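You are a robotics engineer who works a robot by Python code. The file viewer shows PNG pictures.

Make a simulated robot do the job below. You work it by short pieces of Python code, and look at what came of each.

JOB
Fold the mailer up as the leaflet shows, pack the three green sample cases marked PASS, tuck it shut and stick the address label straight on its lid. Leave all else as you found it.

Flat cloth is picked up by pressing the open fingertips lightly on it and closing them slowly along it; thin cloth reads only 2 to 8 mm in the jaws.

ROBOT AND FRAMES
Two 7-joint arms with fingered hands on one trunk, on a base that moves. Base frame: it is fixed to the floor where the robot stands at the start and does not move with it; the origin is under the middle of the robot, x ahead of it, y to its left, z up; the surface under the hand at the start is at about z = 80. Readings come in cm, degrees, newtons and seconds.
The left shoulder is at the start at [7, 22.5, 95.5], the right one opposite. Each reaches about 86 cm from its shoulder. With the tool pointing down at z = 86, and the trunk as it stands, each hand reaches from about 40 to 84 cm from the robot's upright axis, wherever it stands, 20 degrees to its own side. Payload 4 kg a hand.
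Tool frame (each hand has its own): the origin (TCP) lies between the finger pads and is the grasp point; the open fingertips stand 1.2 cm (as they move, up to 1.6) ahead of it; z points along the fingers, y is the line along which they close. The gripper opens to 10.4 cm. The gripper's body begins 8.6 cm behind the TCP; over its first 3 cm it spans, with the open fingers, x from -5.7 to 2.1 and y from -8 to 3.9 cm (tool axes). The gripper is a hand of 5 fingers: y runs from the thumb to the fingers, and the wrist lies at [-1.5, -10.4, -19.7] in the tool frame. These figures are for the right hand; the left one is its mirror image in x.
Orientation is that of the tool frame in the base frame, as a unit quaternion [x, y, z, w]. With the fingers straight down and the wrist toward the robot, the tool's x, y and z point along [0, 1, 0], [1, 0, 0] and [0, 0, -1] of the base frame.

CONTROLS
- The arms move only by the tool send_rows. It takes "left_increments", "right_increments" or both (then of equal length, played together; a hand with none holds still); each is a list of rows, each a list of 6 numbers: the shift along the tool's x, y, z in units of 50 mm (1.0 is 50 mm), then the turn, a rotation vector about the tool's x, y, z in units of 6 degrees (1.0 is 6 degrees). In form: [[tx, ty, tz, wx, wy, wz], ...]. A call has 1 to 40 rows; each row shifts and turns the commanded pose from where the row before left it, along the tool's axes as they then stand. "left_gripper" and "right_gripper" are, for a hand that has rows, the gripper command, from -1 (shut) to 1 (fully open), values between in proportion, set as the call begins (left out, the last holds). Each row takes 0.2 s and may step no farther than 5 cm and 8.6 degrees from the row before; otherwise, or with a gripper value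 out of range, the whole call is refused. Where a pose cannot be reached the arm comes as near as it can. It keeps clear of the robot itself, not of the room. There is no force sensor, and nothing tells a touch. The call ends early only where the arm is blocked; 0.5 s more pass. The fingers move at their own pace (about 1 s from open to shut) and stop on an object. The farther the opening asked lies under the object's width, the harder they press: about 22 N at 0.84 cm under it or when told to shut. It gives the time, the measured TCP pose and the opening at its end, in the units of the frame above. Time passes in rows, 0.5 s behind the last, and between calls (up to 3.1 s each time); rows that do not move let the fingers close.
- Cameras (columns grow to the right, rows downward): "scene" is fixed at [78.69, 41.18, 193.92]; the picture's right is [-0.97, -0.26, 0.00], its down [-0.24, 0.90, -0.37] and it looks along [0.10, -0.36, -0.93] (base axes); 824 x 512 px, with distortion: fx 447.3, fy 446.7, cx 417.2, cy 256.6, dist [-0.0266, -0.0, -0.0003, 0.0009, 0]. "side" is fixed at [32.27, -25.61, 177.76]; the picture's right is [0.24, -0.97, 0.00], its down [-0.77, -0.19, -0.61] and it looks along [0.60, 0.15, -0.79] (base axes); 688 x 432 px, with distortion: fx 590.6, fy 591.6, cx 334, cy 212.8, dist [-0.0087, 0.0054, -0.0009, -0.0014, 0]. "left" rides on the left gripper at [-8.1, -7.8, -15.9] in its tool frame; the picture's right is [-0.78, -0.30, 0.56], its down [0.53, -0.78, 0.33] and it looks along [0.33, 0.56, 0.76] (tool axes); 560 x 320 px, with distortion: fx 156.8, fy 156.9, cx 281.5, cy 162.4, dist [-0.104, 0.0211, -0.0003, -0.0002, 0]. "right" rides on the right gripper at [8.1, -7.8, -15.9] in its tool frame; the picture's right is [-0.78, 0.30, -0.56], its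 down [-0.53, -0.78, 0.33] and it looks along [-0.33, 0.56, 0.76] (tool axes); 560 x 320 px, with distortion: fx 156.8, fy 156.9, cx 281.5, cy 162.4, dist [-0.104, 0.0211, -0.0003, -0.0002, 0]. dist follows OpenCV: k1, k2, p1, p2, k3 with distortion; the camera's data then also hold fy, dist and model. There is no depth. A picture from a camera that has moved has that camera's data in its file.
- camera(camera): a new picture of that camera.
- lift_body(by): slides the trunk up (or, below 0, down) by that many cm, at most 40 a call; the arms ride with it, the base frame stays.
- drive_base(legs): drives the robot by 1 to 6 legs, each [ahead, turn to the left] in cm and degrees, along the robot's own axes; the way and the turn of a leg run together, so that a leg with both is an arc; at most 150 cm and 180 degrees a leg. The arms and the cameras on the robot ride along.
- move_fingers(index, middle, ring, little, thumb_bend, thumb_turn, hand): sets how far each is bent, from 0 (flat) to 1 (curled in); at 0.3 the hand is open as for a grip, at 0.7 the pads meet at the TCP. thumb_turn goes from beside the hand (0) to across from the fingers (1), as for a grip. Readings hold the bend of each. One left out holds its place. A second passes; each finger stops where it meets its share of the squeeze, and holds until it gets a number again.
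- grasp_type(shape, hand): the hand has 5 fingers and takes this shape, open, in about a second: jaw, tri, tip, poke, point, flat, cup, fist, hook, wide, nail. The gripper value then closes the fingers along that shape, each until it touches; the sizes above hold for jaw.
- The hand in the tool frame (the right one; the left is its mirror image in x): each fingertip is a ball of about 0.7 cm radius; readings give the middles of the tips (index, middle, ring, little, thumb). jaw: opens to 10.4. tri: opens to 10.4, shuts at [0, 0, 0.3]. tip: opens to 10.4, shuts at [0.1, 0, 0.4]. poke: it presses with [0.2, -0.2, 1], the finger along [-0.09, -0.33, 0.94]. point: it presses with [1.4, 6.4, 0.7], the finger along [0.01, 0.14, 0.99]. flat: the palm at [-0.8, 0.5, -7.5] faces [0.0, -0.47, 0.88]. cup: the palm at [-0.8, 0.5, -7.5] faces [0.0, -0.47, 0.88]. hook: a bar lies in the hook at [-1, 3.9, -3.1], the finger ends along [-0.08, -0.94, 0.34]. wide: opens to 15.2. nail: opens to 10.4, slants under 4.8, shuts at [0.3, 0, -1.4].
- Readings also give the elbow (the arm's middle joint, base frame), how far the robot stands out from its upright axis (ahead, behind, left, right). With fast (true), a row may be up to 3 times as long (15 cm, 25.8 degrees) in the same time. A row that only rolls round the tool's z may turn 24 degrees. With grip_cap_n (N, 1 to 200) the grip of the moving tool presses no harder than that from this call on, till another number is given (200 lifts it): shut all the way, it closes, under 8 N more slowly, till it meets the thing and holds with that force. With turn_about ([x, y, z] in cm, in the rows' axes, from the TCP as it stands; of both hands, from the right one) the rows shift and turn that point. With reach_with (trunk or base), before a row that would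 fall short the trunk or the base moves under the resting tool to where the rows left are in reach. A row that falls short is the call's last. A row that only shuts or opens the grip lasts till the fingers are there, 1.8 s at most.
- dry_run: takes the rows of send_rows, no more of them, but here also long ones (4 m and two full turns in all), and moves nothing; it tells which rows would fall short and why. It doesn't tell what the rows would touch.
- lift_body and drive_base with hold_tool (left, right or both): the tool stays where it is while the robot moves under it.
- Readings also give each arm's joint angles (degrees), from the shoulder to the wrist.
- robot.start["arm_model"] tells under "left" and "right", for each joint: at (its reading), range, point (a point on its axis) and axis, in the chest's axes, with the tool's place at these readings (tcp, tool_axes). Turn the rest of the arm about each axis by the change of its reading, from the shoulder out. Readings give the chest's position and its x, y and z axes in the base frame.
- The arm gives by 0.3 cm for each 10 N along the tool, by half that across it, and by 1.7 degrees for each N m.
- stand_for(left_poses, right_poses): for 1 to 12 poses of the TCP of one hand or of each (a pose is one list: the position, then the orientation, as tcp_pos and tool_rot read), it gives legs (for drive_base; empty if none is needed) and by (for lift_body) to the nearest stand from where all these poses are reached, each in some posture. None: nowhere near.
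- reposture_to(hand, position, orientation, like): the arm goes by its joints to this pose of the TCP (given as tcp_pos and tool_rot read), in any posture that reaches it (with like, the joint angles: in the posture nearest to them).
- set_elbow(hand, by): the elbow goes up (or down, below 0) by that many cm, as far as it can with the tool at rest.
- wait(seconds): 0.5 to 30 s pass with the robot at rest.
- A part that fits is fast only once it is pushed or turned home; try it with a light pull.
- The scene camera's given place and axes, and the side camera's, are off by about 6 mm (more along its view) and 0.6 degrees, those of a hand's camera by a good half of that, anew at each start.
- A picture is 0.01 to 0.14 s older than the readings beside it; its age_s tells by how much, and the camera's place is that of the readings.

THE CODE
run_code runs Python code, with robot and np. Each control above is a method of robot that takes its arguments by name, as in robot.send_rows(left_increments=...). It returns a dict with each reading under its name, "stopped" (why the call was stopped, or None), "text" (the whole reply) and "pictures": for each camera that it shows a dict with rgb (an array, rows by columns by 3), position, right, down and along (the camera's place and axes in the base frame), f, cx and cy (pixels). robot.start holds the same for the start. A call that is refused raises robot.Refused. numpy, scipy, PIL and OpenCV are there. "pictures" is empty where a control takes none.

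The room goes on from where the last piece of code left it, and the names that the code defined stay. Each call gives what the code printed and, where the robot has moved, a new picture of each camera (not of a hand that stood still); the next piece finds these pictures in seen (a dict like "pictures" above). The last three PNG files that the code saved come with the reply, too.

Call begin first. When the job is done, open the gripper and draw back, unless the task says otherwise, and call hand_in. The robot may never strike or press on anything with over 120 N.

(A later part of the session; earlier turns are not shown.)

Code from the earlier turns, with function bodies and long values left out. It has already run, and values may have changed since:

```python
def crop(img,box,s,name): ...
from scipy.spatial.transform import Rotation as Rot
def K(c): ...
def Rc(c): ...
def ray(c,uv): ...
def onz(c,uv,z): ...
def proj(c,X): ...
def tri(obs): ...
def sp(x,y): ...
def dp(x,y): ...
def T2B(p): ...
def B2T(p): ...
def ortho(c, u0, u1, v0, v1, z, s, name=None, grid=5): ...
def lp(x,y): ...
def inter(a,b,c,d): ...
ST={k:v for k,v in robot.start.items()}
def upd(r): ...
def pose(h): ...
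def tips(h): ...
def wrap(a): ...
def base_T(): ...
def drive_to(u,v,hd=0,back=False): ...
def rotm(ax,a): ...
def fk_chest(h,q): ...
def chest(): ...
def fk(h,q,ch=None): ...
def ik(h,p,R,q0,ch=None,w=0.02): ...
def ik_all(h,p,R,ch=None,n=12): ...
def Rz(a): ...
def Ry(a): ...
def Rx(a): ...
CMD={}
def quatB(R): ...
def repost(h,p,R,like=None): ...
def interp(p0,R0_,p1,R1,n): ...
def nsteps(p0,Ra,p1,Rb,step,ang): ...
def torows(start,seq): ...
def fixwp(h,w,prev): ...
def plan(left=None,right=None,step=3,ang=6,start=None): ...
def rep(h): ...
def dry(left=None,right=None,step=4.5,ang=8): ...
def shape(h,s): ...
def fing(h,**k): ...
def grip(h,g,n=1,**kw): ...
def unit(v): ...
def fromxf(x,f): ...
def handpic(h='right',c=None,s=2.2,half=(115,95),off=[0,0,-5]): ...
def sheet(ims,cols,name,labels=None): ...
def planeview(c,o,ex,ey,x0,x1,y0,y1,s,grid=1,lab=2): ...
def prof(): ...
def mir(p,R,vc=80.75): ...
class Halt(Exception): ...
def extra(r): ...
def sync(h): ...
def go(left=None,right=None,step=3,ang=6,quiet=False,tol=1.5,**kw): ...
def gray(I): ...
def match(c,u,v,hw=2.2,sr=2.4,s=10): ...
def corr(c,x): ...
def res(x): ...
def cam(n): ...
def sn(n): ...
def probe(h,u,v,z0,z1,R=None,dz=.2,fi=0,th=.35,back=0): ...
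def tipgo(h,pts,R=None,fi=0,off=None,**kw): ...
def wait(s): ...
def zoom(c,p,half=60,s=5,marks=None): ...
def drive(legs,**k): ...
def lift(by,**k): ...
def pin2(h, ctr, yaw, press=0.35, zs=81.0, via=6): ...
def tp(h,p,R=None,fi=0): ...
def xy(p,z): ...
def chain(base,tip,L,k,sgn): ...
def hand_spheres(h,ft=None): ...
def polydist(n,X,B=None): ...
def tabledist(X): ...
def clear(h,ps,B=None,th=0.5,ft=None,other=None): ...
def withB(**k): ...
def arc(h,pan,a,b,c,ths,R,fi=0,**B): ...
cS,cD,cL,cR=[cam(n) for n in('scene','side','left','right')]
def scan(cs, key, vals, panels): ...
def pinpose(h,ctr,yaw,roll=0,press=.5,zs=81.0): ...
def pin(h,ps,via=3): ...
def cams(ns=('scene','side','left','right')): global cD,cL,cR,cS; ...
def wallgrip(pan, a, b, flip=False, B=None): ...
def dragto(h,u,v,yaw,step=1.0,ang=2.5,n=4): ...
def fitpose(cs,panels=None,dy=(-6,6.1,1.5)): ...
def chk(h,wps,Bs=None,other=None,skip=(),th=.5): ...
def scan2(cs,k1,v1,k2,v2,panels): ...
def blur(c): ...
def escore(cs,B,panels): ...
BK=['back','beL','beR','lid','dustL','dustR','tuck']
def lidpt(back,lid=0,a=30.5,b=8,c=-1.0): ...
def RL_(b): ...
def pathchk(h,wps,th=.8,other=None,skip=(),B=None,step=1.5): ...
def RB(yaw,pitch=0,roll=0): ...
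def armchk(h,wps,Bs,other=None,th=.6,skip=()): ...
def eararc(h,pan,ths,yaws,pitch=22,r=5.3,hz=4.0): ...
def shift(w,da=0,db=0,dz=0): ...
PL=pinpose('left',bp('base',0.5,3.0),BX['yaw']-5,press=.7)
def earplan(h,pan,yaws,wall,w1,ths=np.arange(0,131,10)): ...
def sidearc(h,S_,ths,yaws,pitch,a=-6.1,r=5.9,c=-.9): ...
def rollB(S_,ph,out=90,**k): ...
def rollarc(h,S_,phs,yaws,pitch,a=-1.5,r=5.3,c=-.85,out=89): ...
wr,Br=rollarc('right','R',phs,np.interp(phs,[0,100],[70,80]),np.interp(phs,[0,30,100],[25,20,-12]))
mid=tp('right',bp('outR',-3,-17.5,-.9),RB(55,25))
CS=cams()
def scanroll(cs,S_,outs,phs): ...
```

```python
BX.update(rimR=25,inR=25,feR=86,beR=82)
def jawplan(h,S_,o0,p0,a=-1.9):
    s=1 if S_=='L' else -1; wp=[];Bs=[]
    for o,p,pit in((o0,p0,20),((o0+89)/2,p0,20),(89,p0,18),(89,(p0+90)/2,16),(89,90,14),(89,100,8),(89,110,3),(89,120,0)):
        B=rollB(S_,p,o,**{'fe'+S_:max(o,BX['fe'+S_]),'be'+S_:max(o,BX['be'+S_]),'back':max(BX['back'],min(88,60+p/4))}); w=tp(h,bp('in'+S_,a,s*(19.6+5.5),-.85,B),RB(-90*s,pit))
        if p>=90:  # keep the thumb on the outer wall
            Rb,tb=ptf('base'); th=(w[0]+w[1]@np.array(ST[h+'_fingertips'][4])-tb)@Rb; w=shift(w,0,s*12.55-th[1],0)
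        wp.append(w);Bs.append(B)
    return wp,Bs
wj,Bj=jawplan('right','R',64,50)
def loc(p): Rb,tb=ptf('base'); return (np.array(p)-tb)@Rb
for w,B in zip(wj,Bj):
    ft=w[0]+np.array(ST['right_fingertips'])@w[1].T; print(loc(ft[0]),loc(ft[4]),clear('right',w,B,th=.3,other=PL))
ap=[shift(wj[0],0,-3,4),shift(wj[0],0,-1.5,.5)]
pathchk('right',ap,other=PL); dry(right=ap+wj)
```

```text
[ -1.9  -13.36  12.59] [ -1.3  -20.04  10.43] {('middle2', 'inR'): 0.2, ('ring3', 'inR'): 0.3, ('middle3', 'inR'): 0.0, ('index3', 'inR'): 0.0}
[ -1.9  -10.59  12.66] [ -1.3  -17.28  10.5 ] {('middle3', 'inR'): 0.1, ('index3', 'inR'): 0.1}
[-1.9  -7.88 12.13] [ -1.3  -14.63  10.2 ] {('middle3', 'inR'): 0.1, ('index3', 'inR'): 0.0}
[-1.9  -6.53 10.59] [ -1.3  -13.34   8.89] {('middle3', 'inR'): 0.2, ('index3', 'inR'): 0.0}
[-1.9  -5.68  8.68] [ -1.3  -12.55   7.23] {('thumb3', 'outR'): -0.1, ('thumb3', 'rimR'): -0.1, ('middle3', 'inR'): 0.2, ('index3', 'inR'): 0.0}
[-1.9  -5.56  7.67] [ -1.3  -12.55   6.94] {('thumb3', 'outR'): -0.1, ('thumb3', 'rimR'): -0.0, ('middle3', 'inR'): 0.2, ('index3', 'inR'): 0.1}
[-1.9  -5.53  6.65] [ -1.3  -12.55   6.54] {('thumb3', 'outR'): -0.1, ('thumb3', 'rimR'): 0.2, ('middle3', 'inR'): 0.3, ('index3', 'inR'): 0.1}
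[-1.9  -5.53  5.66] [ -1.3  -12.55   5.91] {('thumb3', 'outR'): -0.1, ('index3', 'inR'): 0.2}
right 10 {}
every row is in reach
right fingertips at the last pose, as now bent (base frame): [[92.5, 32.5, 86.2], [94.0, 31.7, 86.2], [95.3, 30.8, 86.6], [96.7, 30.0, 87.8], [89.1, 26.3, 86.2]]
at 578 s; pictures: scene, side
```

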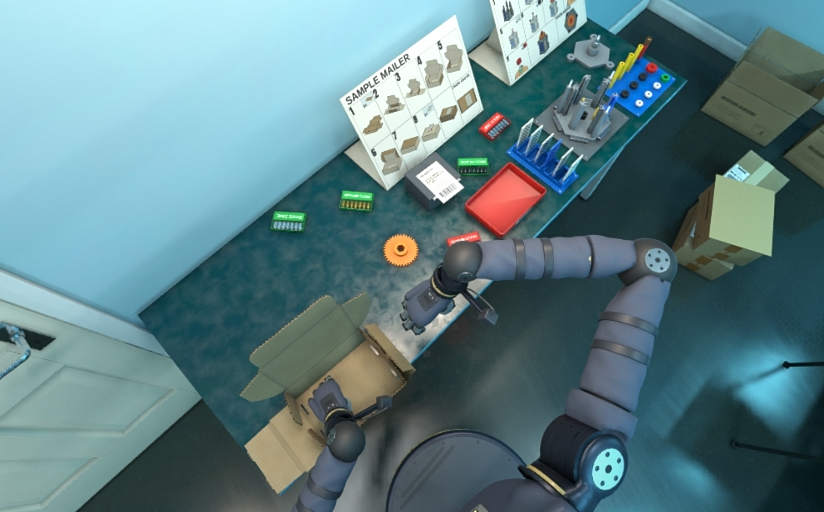

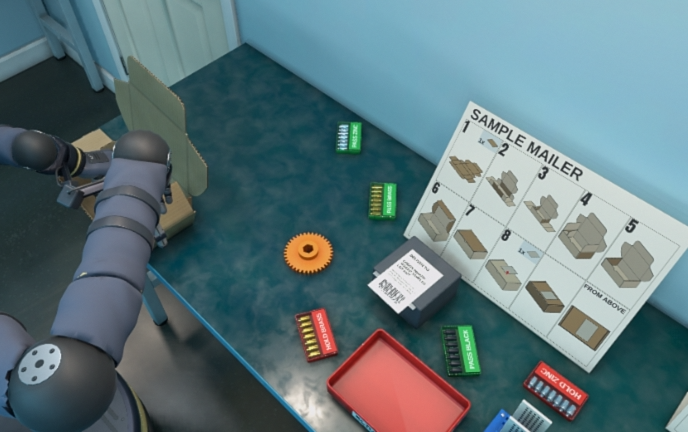

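```python
wj2=wj[:4]+[shift(w,0,-.25,0) for w in wj[4:]]
go(right=ap); go(right=wj2,step=.8,ang=3)
BX.update(outR=88,rimR=60,inR=60)
CS=cams(); edgefit(CS,['u','v','yaw','back','lid','front','outR','inR'])
print(loc(tips('right')[0]),loc(tips('right')[4]))
sheet([view(cR,size=800,over=False),view(cL,size=900,over=False)],2,'a.png')
```

```text
right at [63.62 61.57 92.71] err [-0.23  0.01  0.07] rot [ 0.15 -0.3   0.  ] open 5.63
right at [64.17 70.61 86.9 ] err [-0.23  0.04  0.48] rot [ 0.66 -0.32 -0.03] open 5.66
{'u': 66.38, 'v': 79.49, 'yaw': -3.4, 'back': 76.44, 'lid': 1.77, 'front': 81.28, 'outR': 89.8, 'inR': 51.48} n [339, 178, 178, 221] med 0.51
[-2.22 -5.37  6.25] [ -1.7  -12.55   6.35]
at 585 s; pictures: scene, right, side, a.png
```

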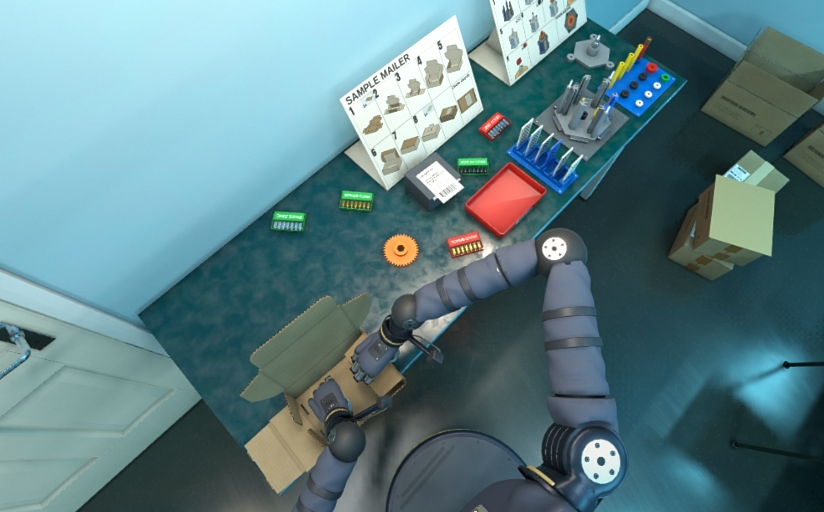

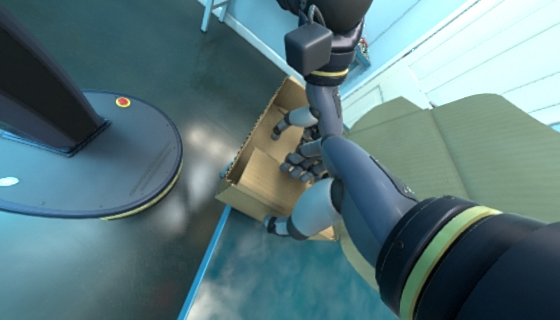

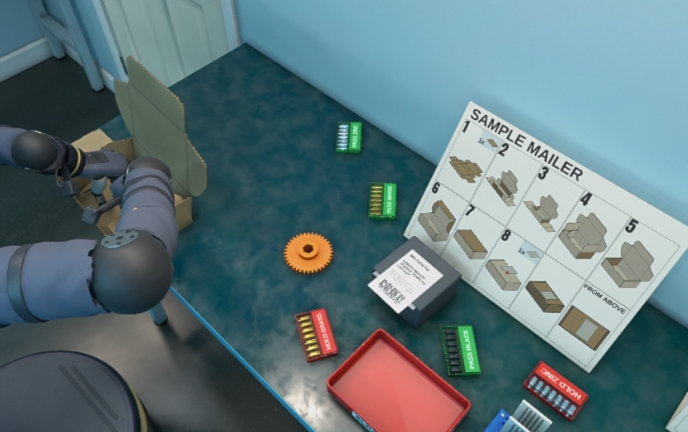

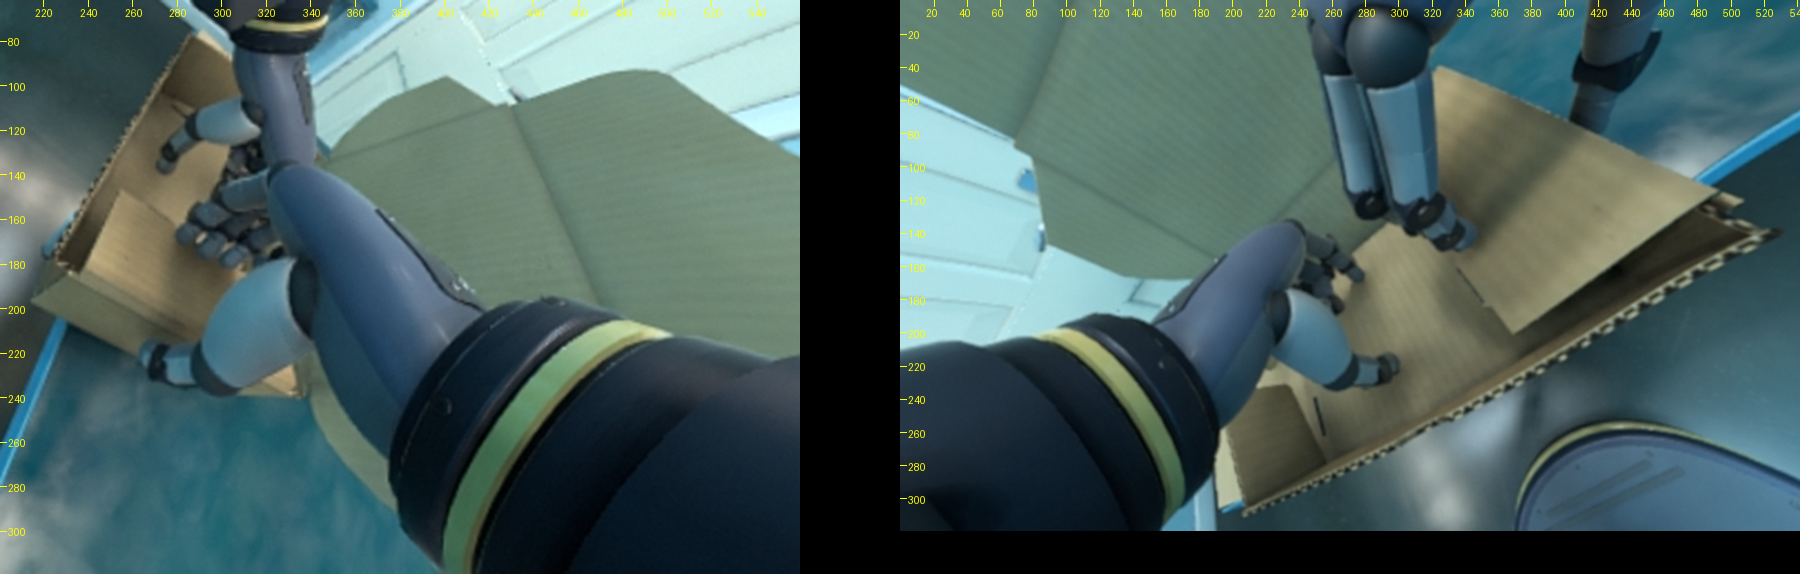

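```python
go(right=[shift(CMD['right'],0,0,1.7)],step=.6)
BX.update(rimR=50,inR=50)
wpL=[shift(PL,0,1,3),shift(PL,-1,3,11),shift(PL,-2,18,16)]
w=pathchk('left',wpL,other=CMD['right'],skip=('base','table'))
go(left=wpL); shape('left','point'); wait(.5)
CS=cams(); edgefit(CS,['u','v','yaw','back','lid','front','outR','inR'])
RQ=RB(-92,45)
wq=[tp('left',lidpt(BX['back'],BX['lid'],b=20,c=-3),RQ),tp('left',lidpt(BX['back'],BX['lid'],b=7.5,c=-2.5),RQ)]
pathchk('left',wq,other=CMD['right'])
wq2=[tp('left',lidpt(b,l,b=7.5,c=-.9),RQ) for b,l in((78,2),(84,4),(90,6))]
armchk('left',wq2,[withB(back=b,lid=l) for b,l in((78,2),(84,4),(90,6))],CMD['right'])
print(clear('right',CMD['right'],withB(back=90,lid=6),th=1.5))
dry(left=wq+wq2)
```

```text
right at [64.21 70.6  88.3 ] err [-0.2   0.04  0.18] rot [ 0.36 -0.03 -0.03] open 5.76
left 20 {}
left at [ 65.79 100.44  96.74] err [-0.2  -0.07  0.09] rot [-0.08 -0.3  -0.17] open 6.39
{'u': 66.33, 'v': 79.55, 'yaw': -3.22, 'back': 75.58, 'lid': 2.81, 'front': 81.32, 'outR': 84.79, 'inR': 52.81} n [363, 271, 270, 270] med 0.51
left 28 {}
left {('index3', 'tuck'): (0.1, 0), ('index2', 'tuck'): (0.1, 0), ('thumb3', 'dustL'): (0.6, 2), ('thumb2', 'dustL'): (0.6, 2)}
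{('thumb3', 'feR'): 0.5, ('thumb3', 'outR'): -0.2, ('thumb3', 'rimR'): -0.2, ('thumb3', 'inR'): 0.2, ('middle2', 'inR'): 1.3, ('ring3', 'inR'): 0.2, ('little3', 'inR'): 1.4, ('middle3', 'inR'): -0.2, ('index3', 'inR'): -0.2}
left hand would fall short: row 12 (row 12: the arm is stretched; short by 1.1 cm and 5.0 degrees; another posture of the arm reaches the last pose; with reach_with the robot looks for a place from which the rows are in reach)
left fingertips at the last pose, as now bent (base frame): [[106.8, 38.4, 103.6], [113.9, 44.4, 102.7], [115.5, 44.0, 102.9], [116.7, 43.6, 103.2], [108.9, 42.0, 103.3]]
at 591 s; pictures: scene, right, left, side
```

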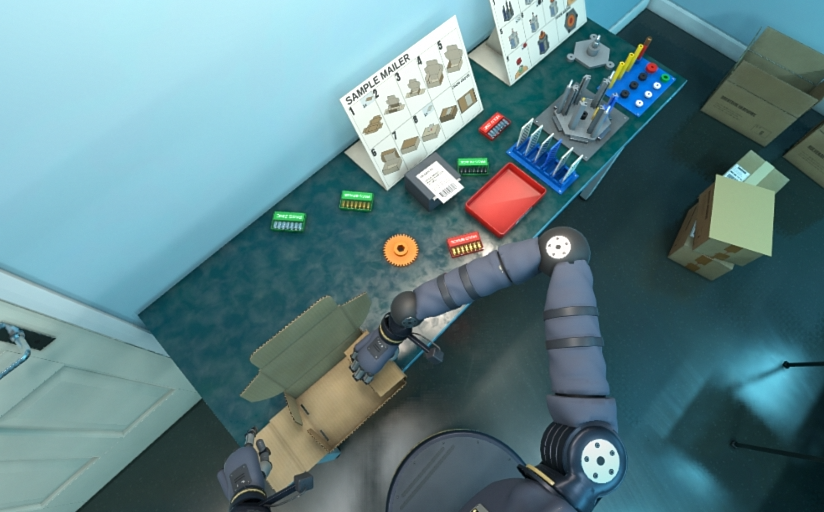

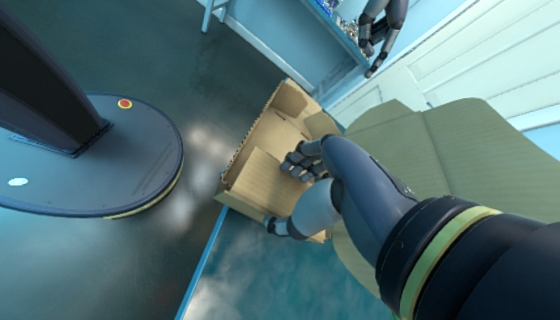

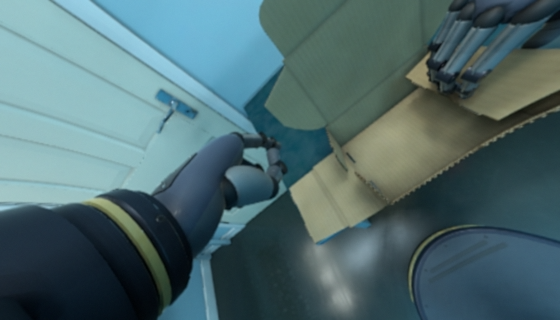

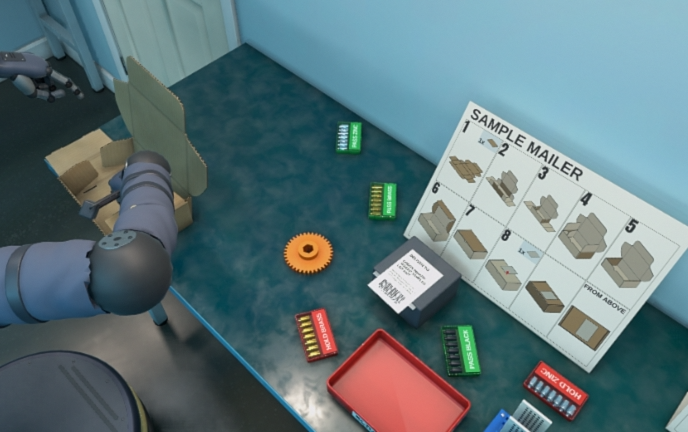

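```python
RQ=RB(-86,42)
wq=[tp('left',lidpt(BX['back'],BX['lid'],a=31.5,b=14,c=-1.8),RQ),tp('left',lidpt(BX['back'],BX['lid'],a=31.5,b=7.8,c=-1.8),RQ)]
w=pathchk('left',wq,other=CMD['right'],th=.3)
wq2=[tp('left',lidpt(b,l,a=31.3,b=7.8,c=-.9),RQ) for b,l in((78,2),(84,4),(90,6))]
armchk('left',wq2,[withB(back=b,lid=l) for b,l in((78,2),(84,4),(90,6))],CMD['right'])
go(left=wq); go(left=wq2,step=.8)
CS=cams(); scan2(CS,'back',np.arange(74,95,1.5),'lid',np.arange(0,24,2),BK); edgefit(CS,['u','v','yaw','back','lid','front','outR','inR'])
sheet([view(cS,size=700),view(cR,size=800)],2,'a.png')
```

```text
left 23 {}
left {('index3', 'tuck'): (-0.1, 0), ('index2', 'tuck'): (-0.2, 0)}
left at [82.29 91.08 99.68] err [-0.17 -0.16  0.39] rot [-0.12 -0.1  -0.03] open 0.03
left at [ 74.61  91.61 100.28] err [-0.05 -0.06  0.25] rot [-0.14 -0.06  0.07] open 0.03
back 92.0 lid 4 peak/median 1.24
{'u': 66.22, 'v': 79.68, 'yaw': -3.58, 'back': 88.28, 'lid': 8.55, 'front': 82.04, 'outR': 83.58, 'inR': 51.93} n [362, 264, 218, 267] med 0.59
at 598 s; pictures: scene, left, side, a.png
```

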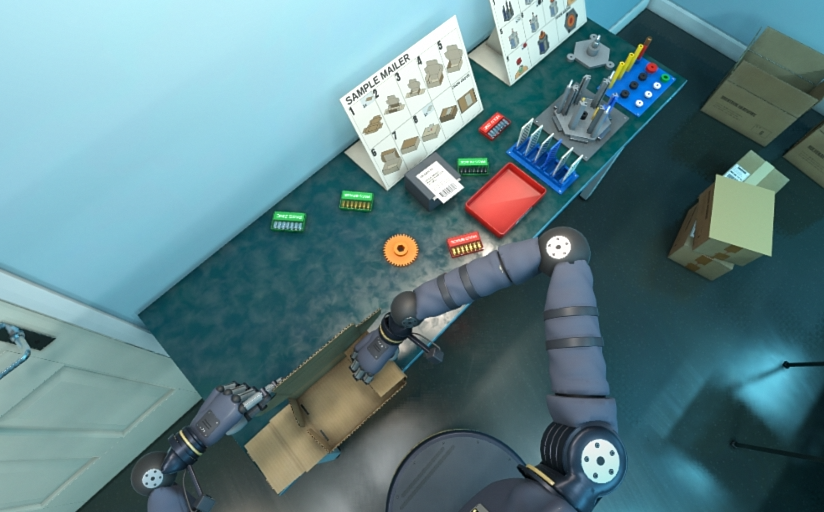

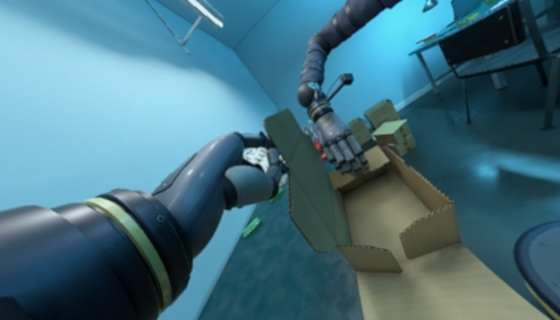

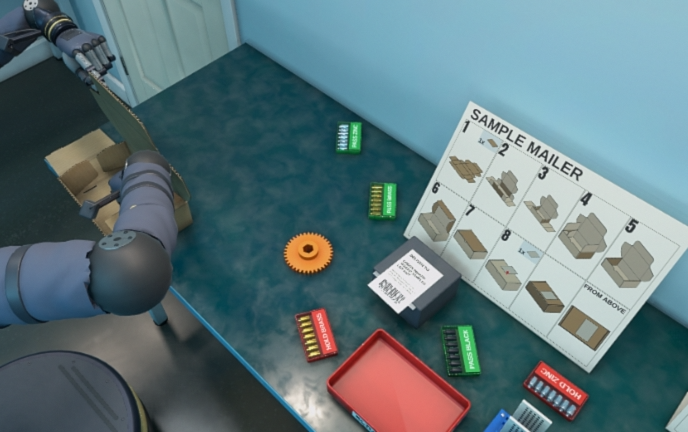

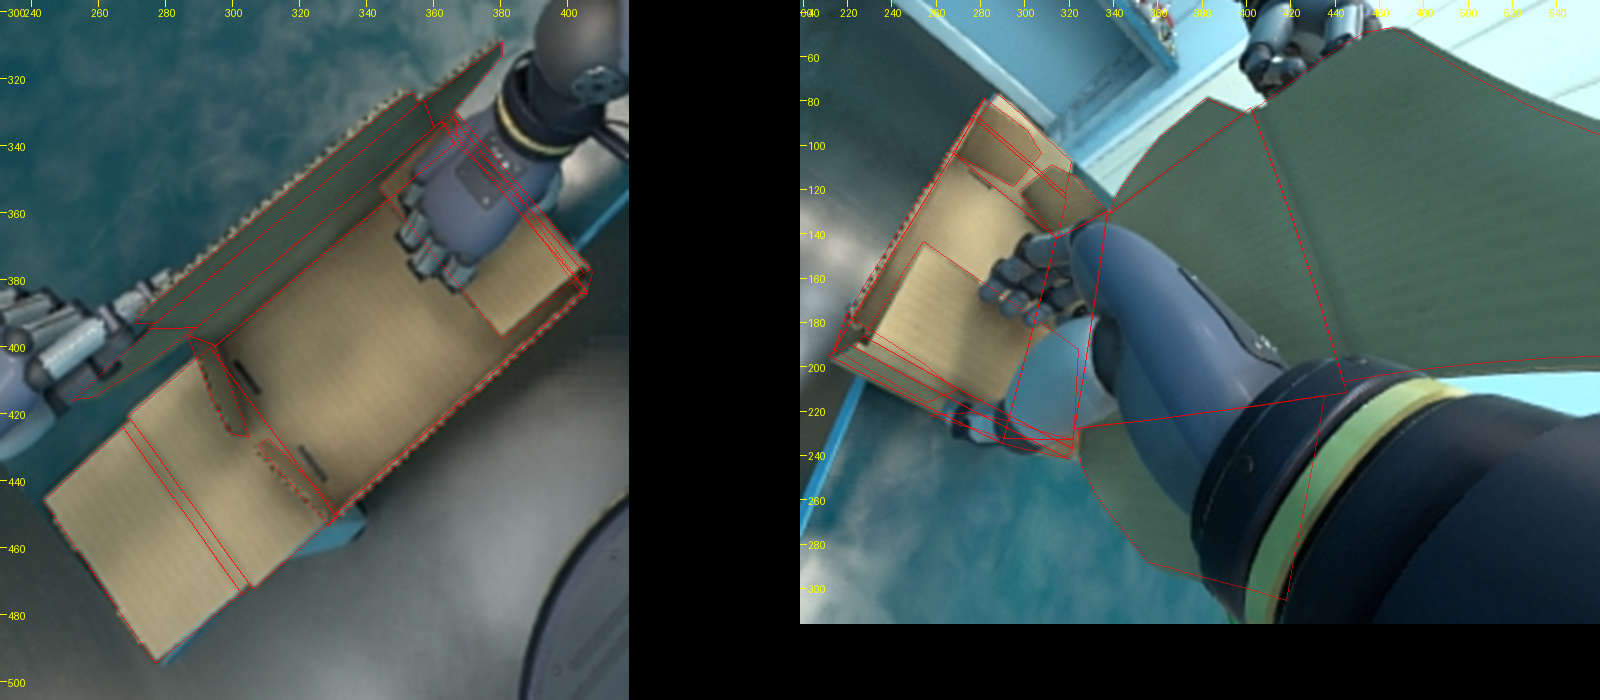

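```python
print(loc(tips('right')[0]),loc(tips('right')[4]),ST['right_fingertips'])
sheet([view(cR,bp('base',-3,-10,6),(55,45),over=False,size=900),view(cL,bp('base',0,-9,6),(50,41),over=False,size=900)],2,'a.png')
```

```text
[-2.1  -5.66  7.64] [ -1.35 -12.95   7.53] [[0.75, 3.53, 0.31], [-1.04, 3.57, 0.48], [-2.64, 3.64, -0.03], [-4.25, 3.86, -1.2], [0.0, -3.76, 0.36]]
at 598 s; pictures: a.png
```

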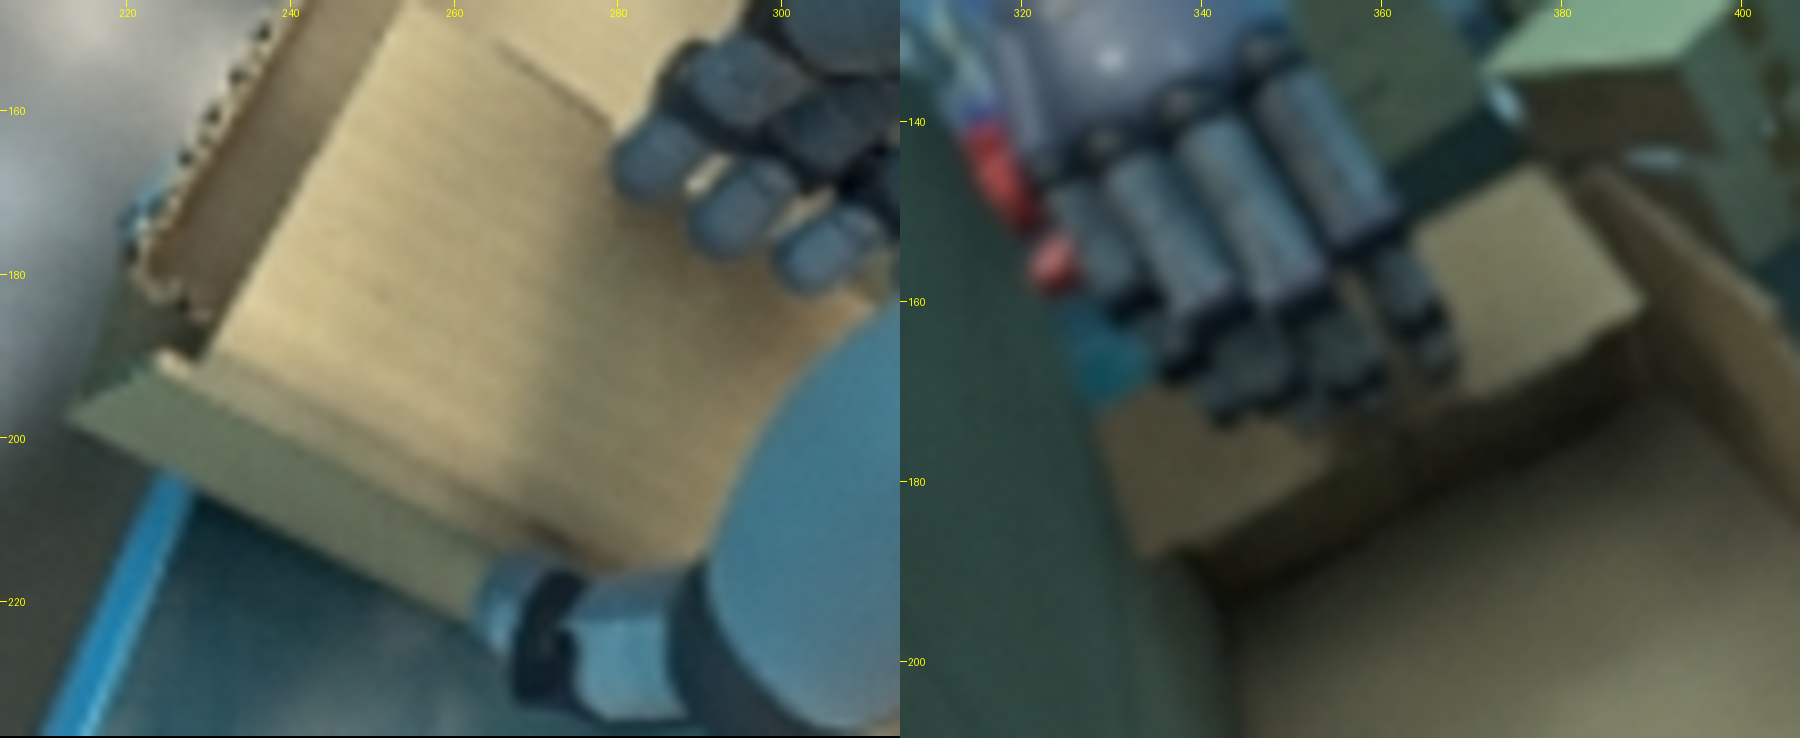

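```python
def stepdown(h,n,d,lim=.42,g=None):
    for i in range(n):
        kw={h+'_gripper':g} if g is not None else {}
        go(**{h:[shift(CMD[h],*d)]},step=.4,quiet=True,**kw); p,R=pose(h)
        e=p-CMD[h][0]; rv=np.degrees(Rot.from_matrix(R@CMD[h][1].T).as_rotvec()); t=tips(h)
        print(i,'err',e,'rot',rv,'idx',loc(t[0]),'thb',loc(t[4]),'open',ST[h+'_opening'])
        if e[2]>lim: break
stepdown('right',7,(0,0,-.6))
CS=cams(); BX['inR']=70; BX['rimR']=60; edgefit(CS,['u','v','yaw','back','lid','front','outR','inR'])
sheet([view(cR,bp('base',-3,-10,6),(55,45),over=False,size=800),view(cL,bp('base',0,-9,6),(50,41),over=False,size=800)],2,'a.png')
```

```text
0 err [-0.19 -0.03  0.19] rot [ 0.5  -0.12 -0.03] idx [-2.17 -5.71  7.13] thb [ -1.3  -12.95   6.99] open 5.88
1 err [-0.26  0.01  0.17] rot [ 0.5  -0.12 -0.03] idx [-2.25 -5.68  6.51] thb [ -1.48 -12.94   6.59] open 5.67
2 err [-0.29  0.    0.14] rot [ 0.5  -0.12 -0.03] idx [-2.28 -5.69  5.88] thb [ -1.56 -12.88   5.81] open 5.76
3 err [-0.28  0.12  0.26] rot [ 0.5  -0.12 -0.03] idx [-2.27 -5.57  5.4 ] thb [ -1.56 -12.76   5.33] open 5.76
4 err [-0.36  0.18  0.02] rot [ 0.33  0.08 -0.03] idx [-2.36 -5.52  4.55] thb [ -1.64 -12.71   4.5 ] open 5.77
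5 err [-0.18  0.09  0.25] rot [ 0.36 -0.03  0.11] idx [-2.1  -5.54  4.2 ] thb [ -1.45 -12.79   4.13] open 5.77
6 err [-0.21  0.08  0.12] rot [ 0.36 -0.03  0.11] idx [-2.   -5.6   3.39] thb [ -1.48 -12.8    3.4 ] open 5.81
{'u': 66.16, 'v': 79.77, 'yaw': -3.13, 'back': 87.84, 'lid': 8.9, 'front': 81.83, 'outR': 80.63, 'inR': 74.59} n [333, 249, 236, 245] med 0.52
at 604 s; pictures: scene, right, left, side, a.png
```

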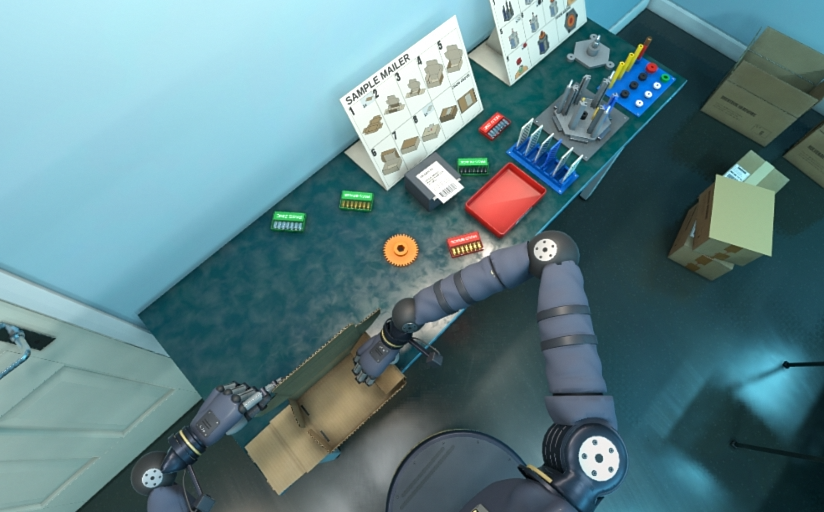

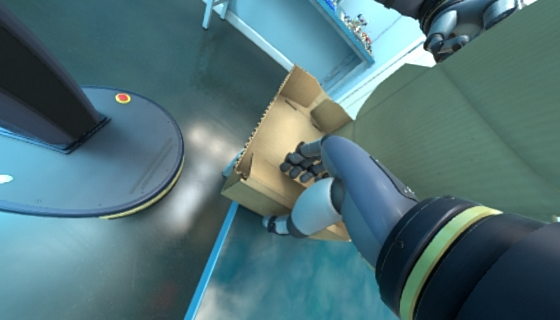

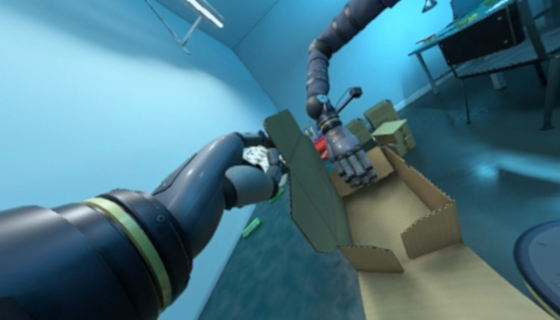

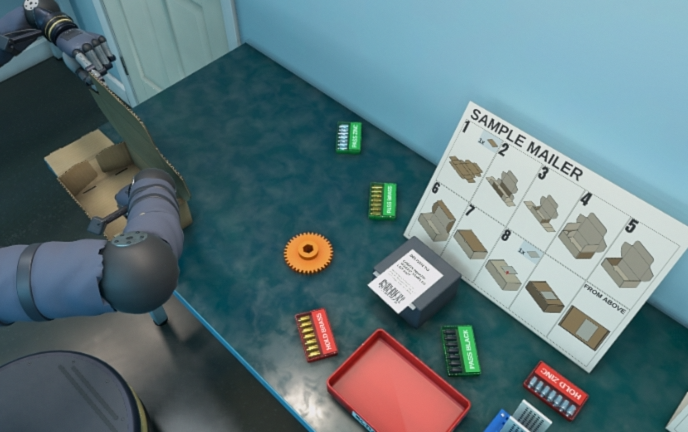

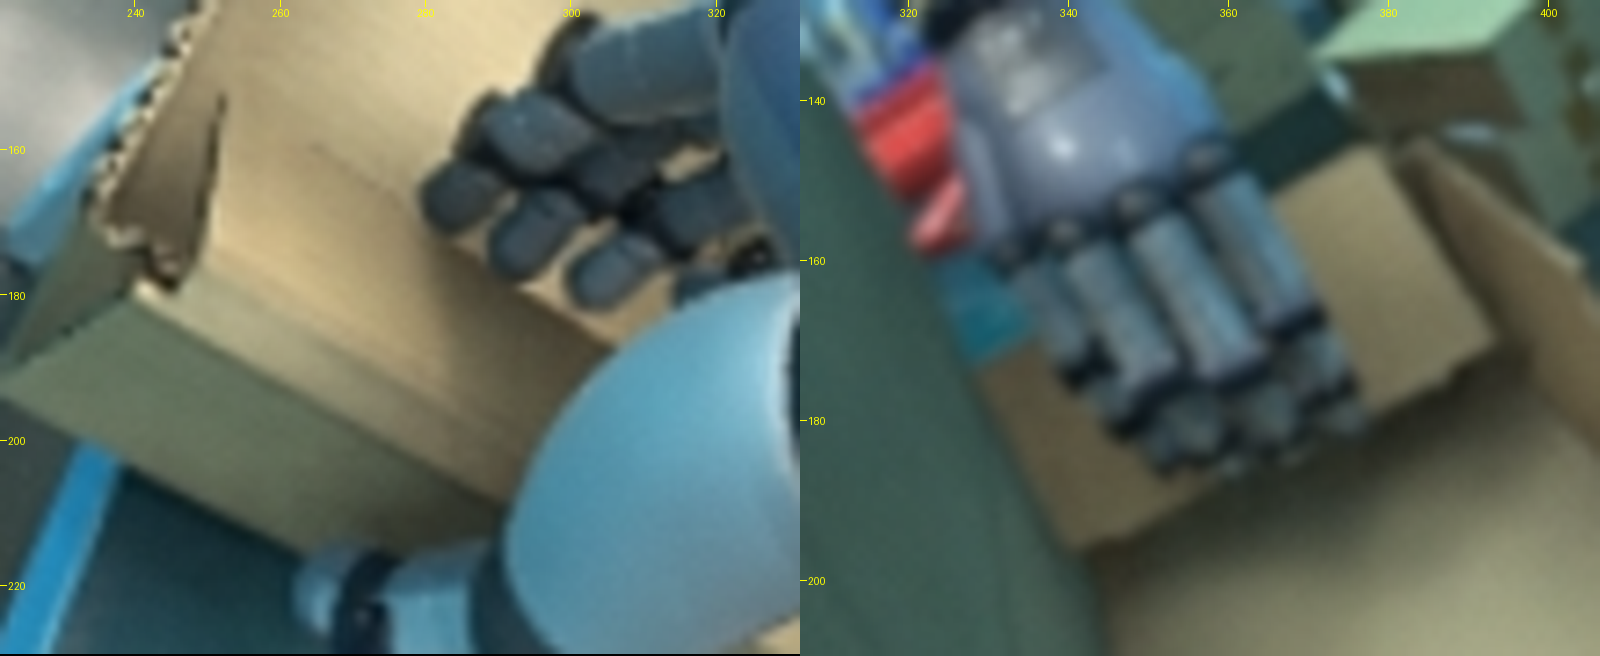

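```python
def jawat(h,S_,op,z,pitch=0,a=-1.3,tb=12.5):
    s=1 if S_=='L' else -1; R=RB(-90*s,pitch); off=R@np.array([0,-(op/2+.72),.3])
    return (bp('base',a,s*tb,z)-off,R)
def jstep(h,S_,op,z,pitch=0,**k):
    w=jawat(h,S_,op,z,pitch,**k); g=max(-1,op/5.2-1)
    p0,R0_=CMD[h]; n=4
    go(**{h:[w],h+'_gripper':float(g)},step=max(.05,np.linalg.norm(w[0]-p0)/n+1e-3),ang=2,quiet=True)
    p,R=pose(h); t=tips(h); print('err',p-CMD[h][0],'rot',np.degrees(Rot.from_matrix(R@CMD[h][1].T).as_rotvec()),'idx',loc(t[0]),'mid',loc(t[1]),'thb',loc(t[4]),'open',ST[h+'_opening'])
jstep('right','R',4.6,3.2,-3)
jstep('right','R',3.6,2.6,-6)
CS=cams(); BX['inR']=85; edgefit(CS,['u','v','yaw','back','lid','front','outR','inR'])
sheet([view(cR,bp('base',-3,-10,6),(55,45),over=False,size=800),view(cL,bp('base',0,-9,6),(50,41),over=False,size=800)],2,'a.png')
```

```text
err [-0.22  0.04  0.24] rot [ 0.08  0.2  -0.12] idx [-2.13 -6.74  3.17] mid [-0.31 -6.59  3.08] thb [ -1.59 -11.78   3.44] open 4.2
err [-0.14  0.17  0.19] rot [ 0.4  -0.13  0.08] idx [-2.04 -7.34  2.18] mid [-0.32 -7.35  2.22] thb [ -1.47 -12.29   2.75] open 3.6
{'u': 66.11, 'v': 80.44, 'yaw': -2.41, 'back': 88.55, 'lid': 7.63, 'front': 81.81, 'outR': 83.6, 'inR': 94.26} n [353, 252, 217, 278] med 0.5
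at 607 s; pictures: scene, right, left, side, a.png
```

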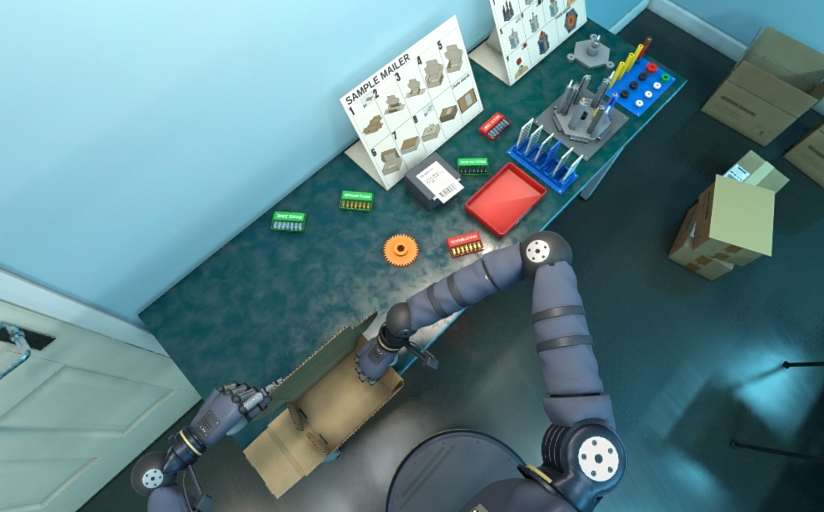

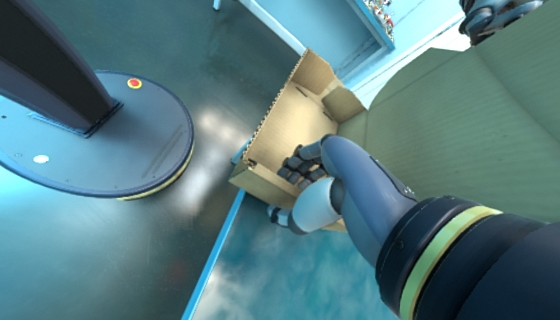

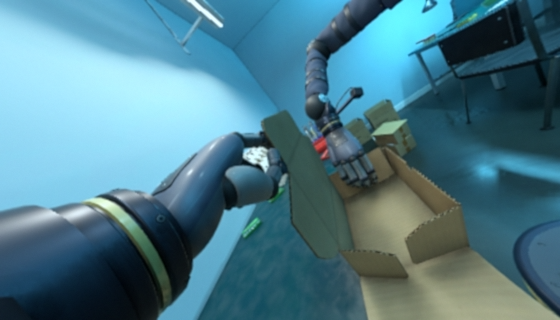

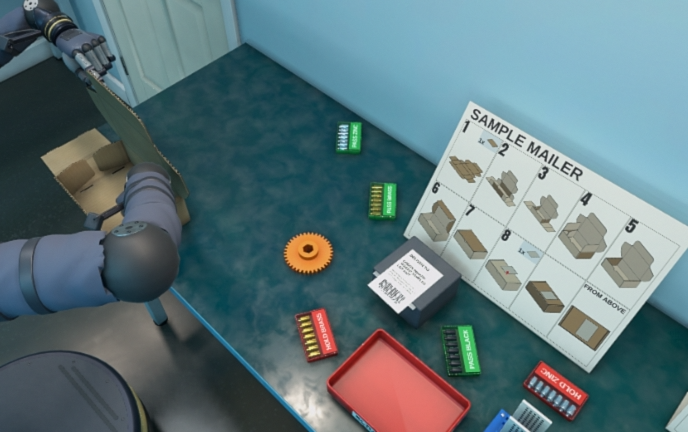

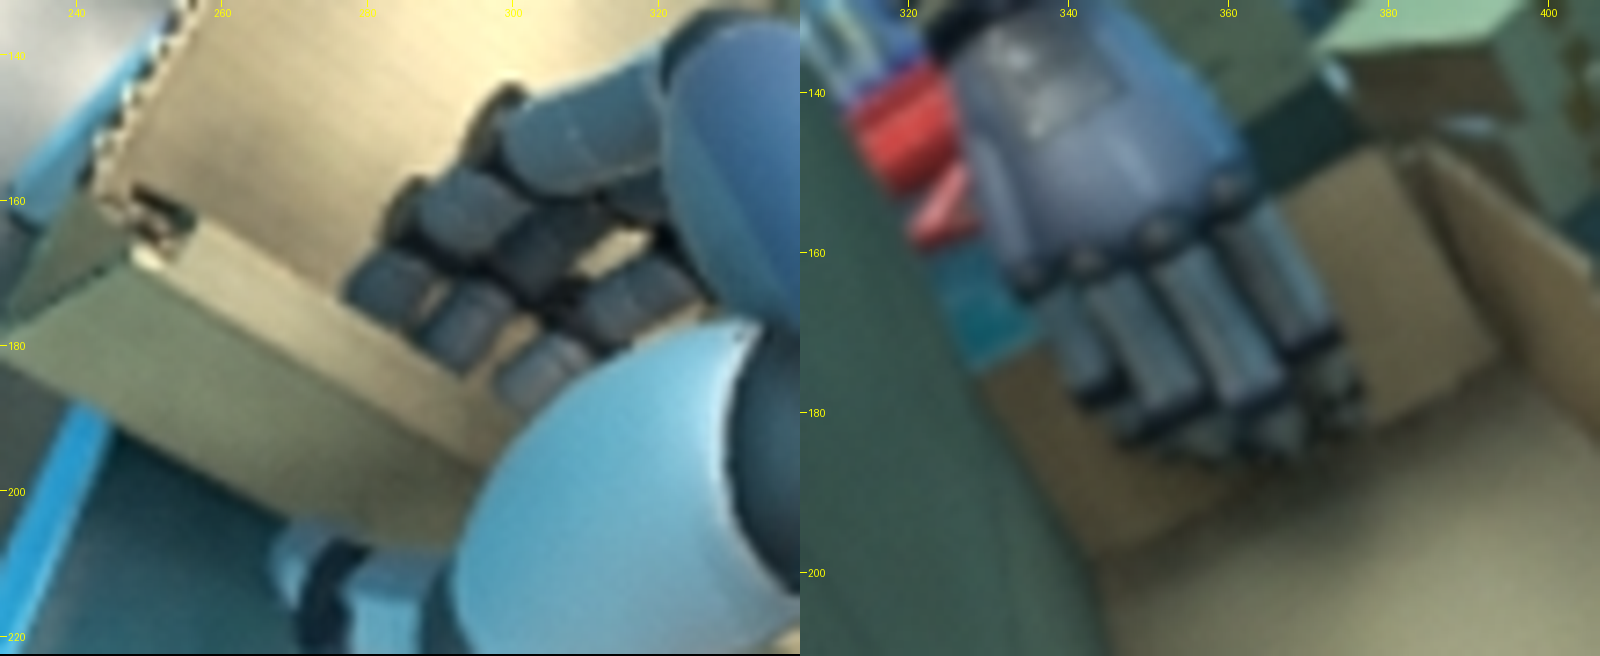

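```python
jstep('right','R',2.4,2.3,-8,tb=12.6)
CS=cams(); edgefit(CS,['u','v','yaw','back','lid','front','outR','inR'])
im=[view(cL,bp('base',0,-9,6),(50,41),over=False,size=600)]
w=jawat('right','R',1.0,2.2,-8,tb=12.55)
go(right=[w],step=.15,right_gripper=-1,grip_cap_n=14); grip('right',-1,n=3)
t=tips('right'); print('idx',loc(t[0]),'mid',loc(t[1]),'thb',loc(t[4]),'open',ST['right_opening'])
CS=cams(); BX.update(rimR=85,inR=93,outR=88); edgefit(CS,['u','v','yaw','back','lid','front','outR','inR'])
sheet(im+[view(cL,bp('base',0,-9,6),(50,41),over=False,size=600),view(cR,bp('base',-3,-10,6),(55,45),over=False,size=600)],3,'a.png')
```

```text
err [-0.25 -0.07  0.17] rot [-0.24  0.01  0.05] idx [-2.12 -8.63  1.81] mid [-0.47 -8.48  1.85] thb [ -1.51 -12.56   2.57] open 3.11
{'u': 66.07, 'v': 80.03, 'yaw': -2.09, 'back': 88.63, 'lid': 7.51, 'front': 81.85, 'outR': 89.05, 'inR': 97.06} n [363, 254, 215, 288] med 0.69
right at [64.16 68.85 82.8 ] err [-0.2   0.07  0.17] rot [ 0.09  0.1  -0.17] open 2.56
idx [-2.11 -9.27  1.96] mid [-0.28 -9.32  1.97] thb [ -1.56 -12.8    2.46] open 2.19
{'u': 66.19, 'v': 79.52, 'yaw': -2.31, 'back': 88.72, 'lid': 7.69, 'front': 81.52, 'outR': 88.15, 'inR': 92.67} n [361, 262, 233, 267] med 0.51
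at 611 s; pictures: scene, right, side, a.png
```

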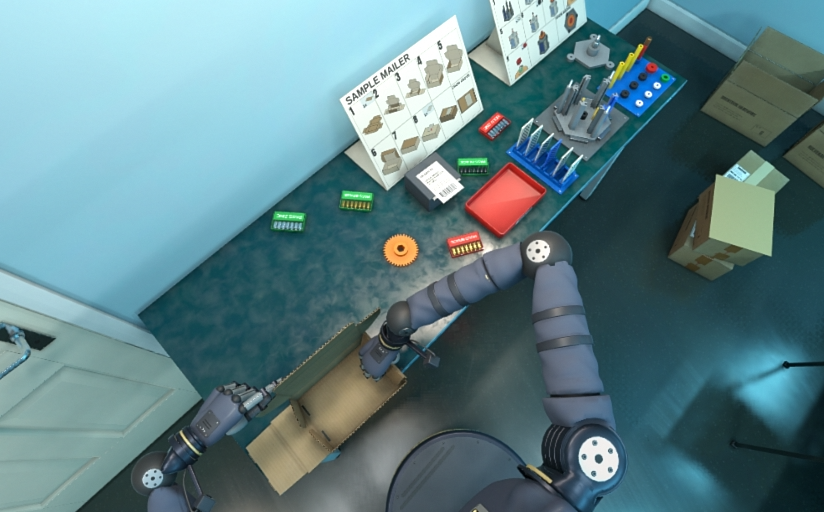

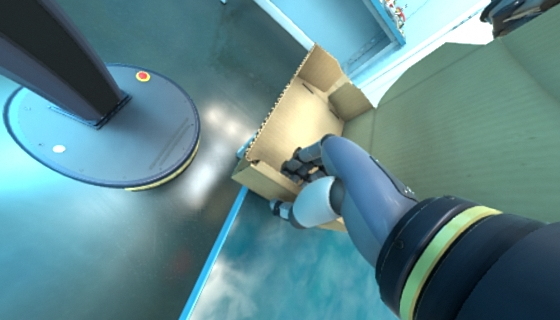

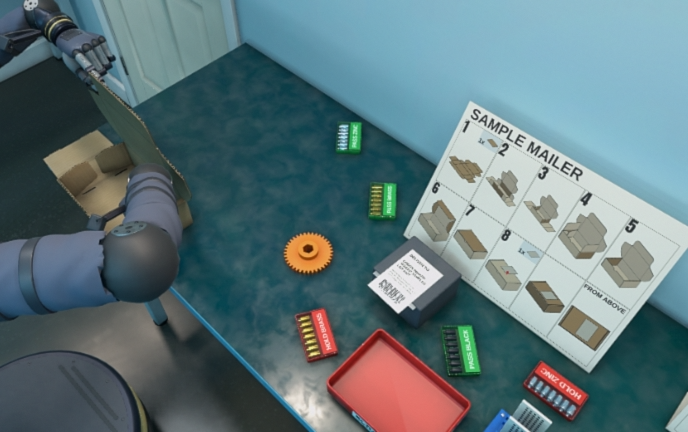

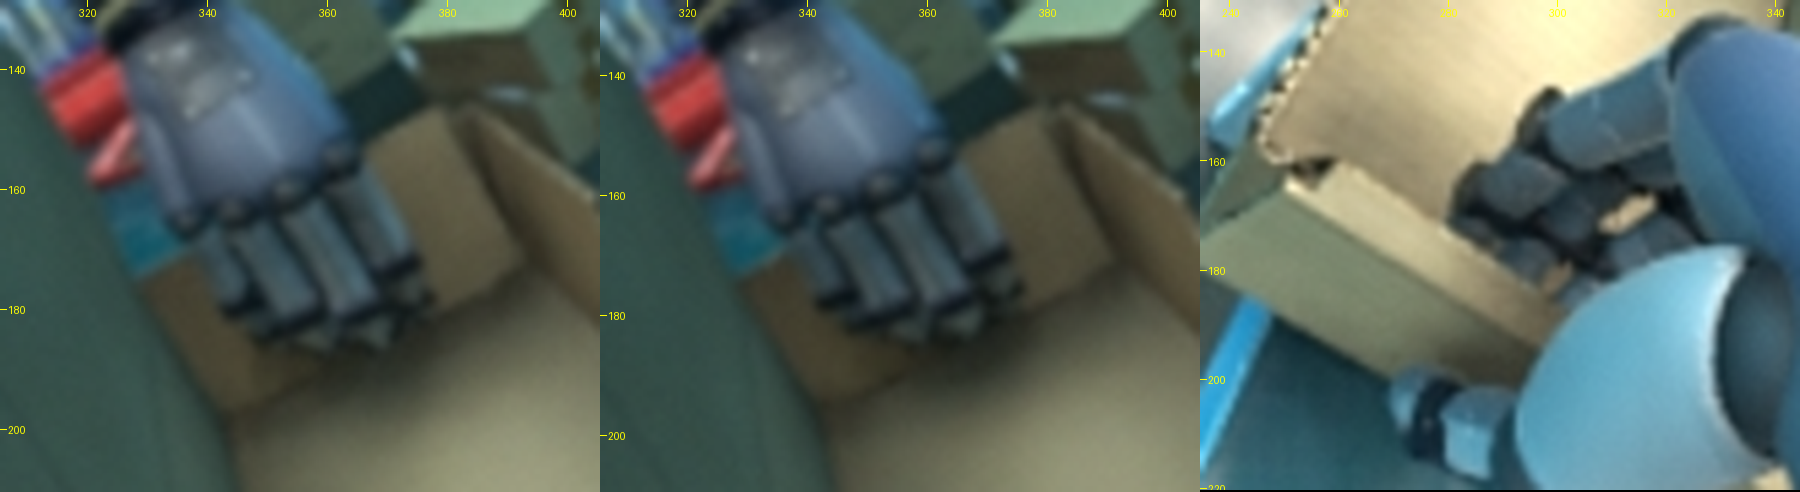

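```python
for i in range(3):
    wait(1); print(ST['right_opening'])
grip('right',-1,n=5,grip_cap_n=200); print(ST['right_opening'])
for i in range(3):
    wait(1); print(ST['right_opening'])
t=tips('right'); print('idx',loc(t[0]),'mid',loc(t[1]),'thb',loc(t[4]),'open',ST['right_opening']); rep('right')
CS=cams(); edgefit(CS,['u','v','yaw','back','lid','front','outR','inR'])
sheet([view(cL,bp('base',0,-9,6),(50,41),over=False,size=800),view(cR,bp('base',-3,-10,6),(55,45),over=False,size=800)],2,'a.png')
```

```text
2.18
2.18
2.18
2.15
2.14
2.14
2.14
idx [-2.3  -8.91  1.76] mid [-0.63 -8.89  1.76] thb [ -1.59 -12.23   2.46] open 2.14
right at [64.17 68.81 82.78] err [-0.19  0.03  0.15] rot [ 0.09  0.09 -0.28] open 2.14
{'u': 66.09, 'v': 79.5, 'yaw': -2.34, 'back': 88.92, 'lid': 7.08, 'front': 81.62, 'outR': 87.66, 'inR': 92.38} n [351, 250, 227, 268] med 0.52
at 618 s; pictures: scene, side, a.png
```

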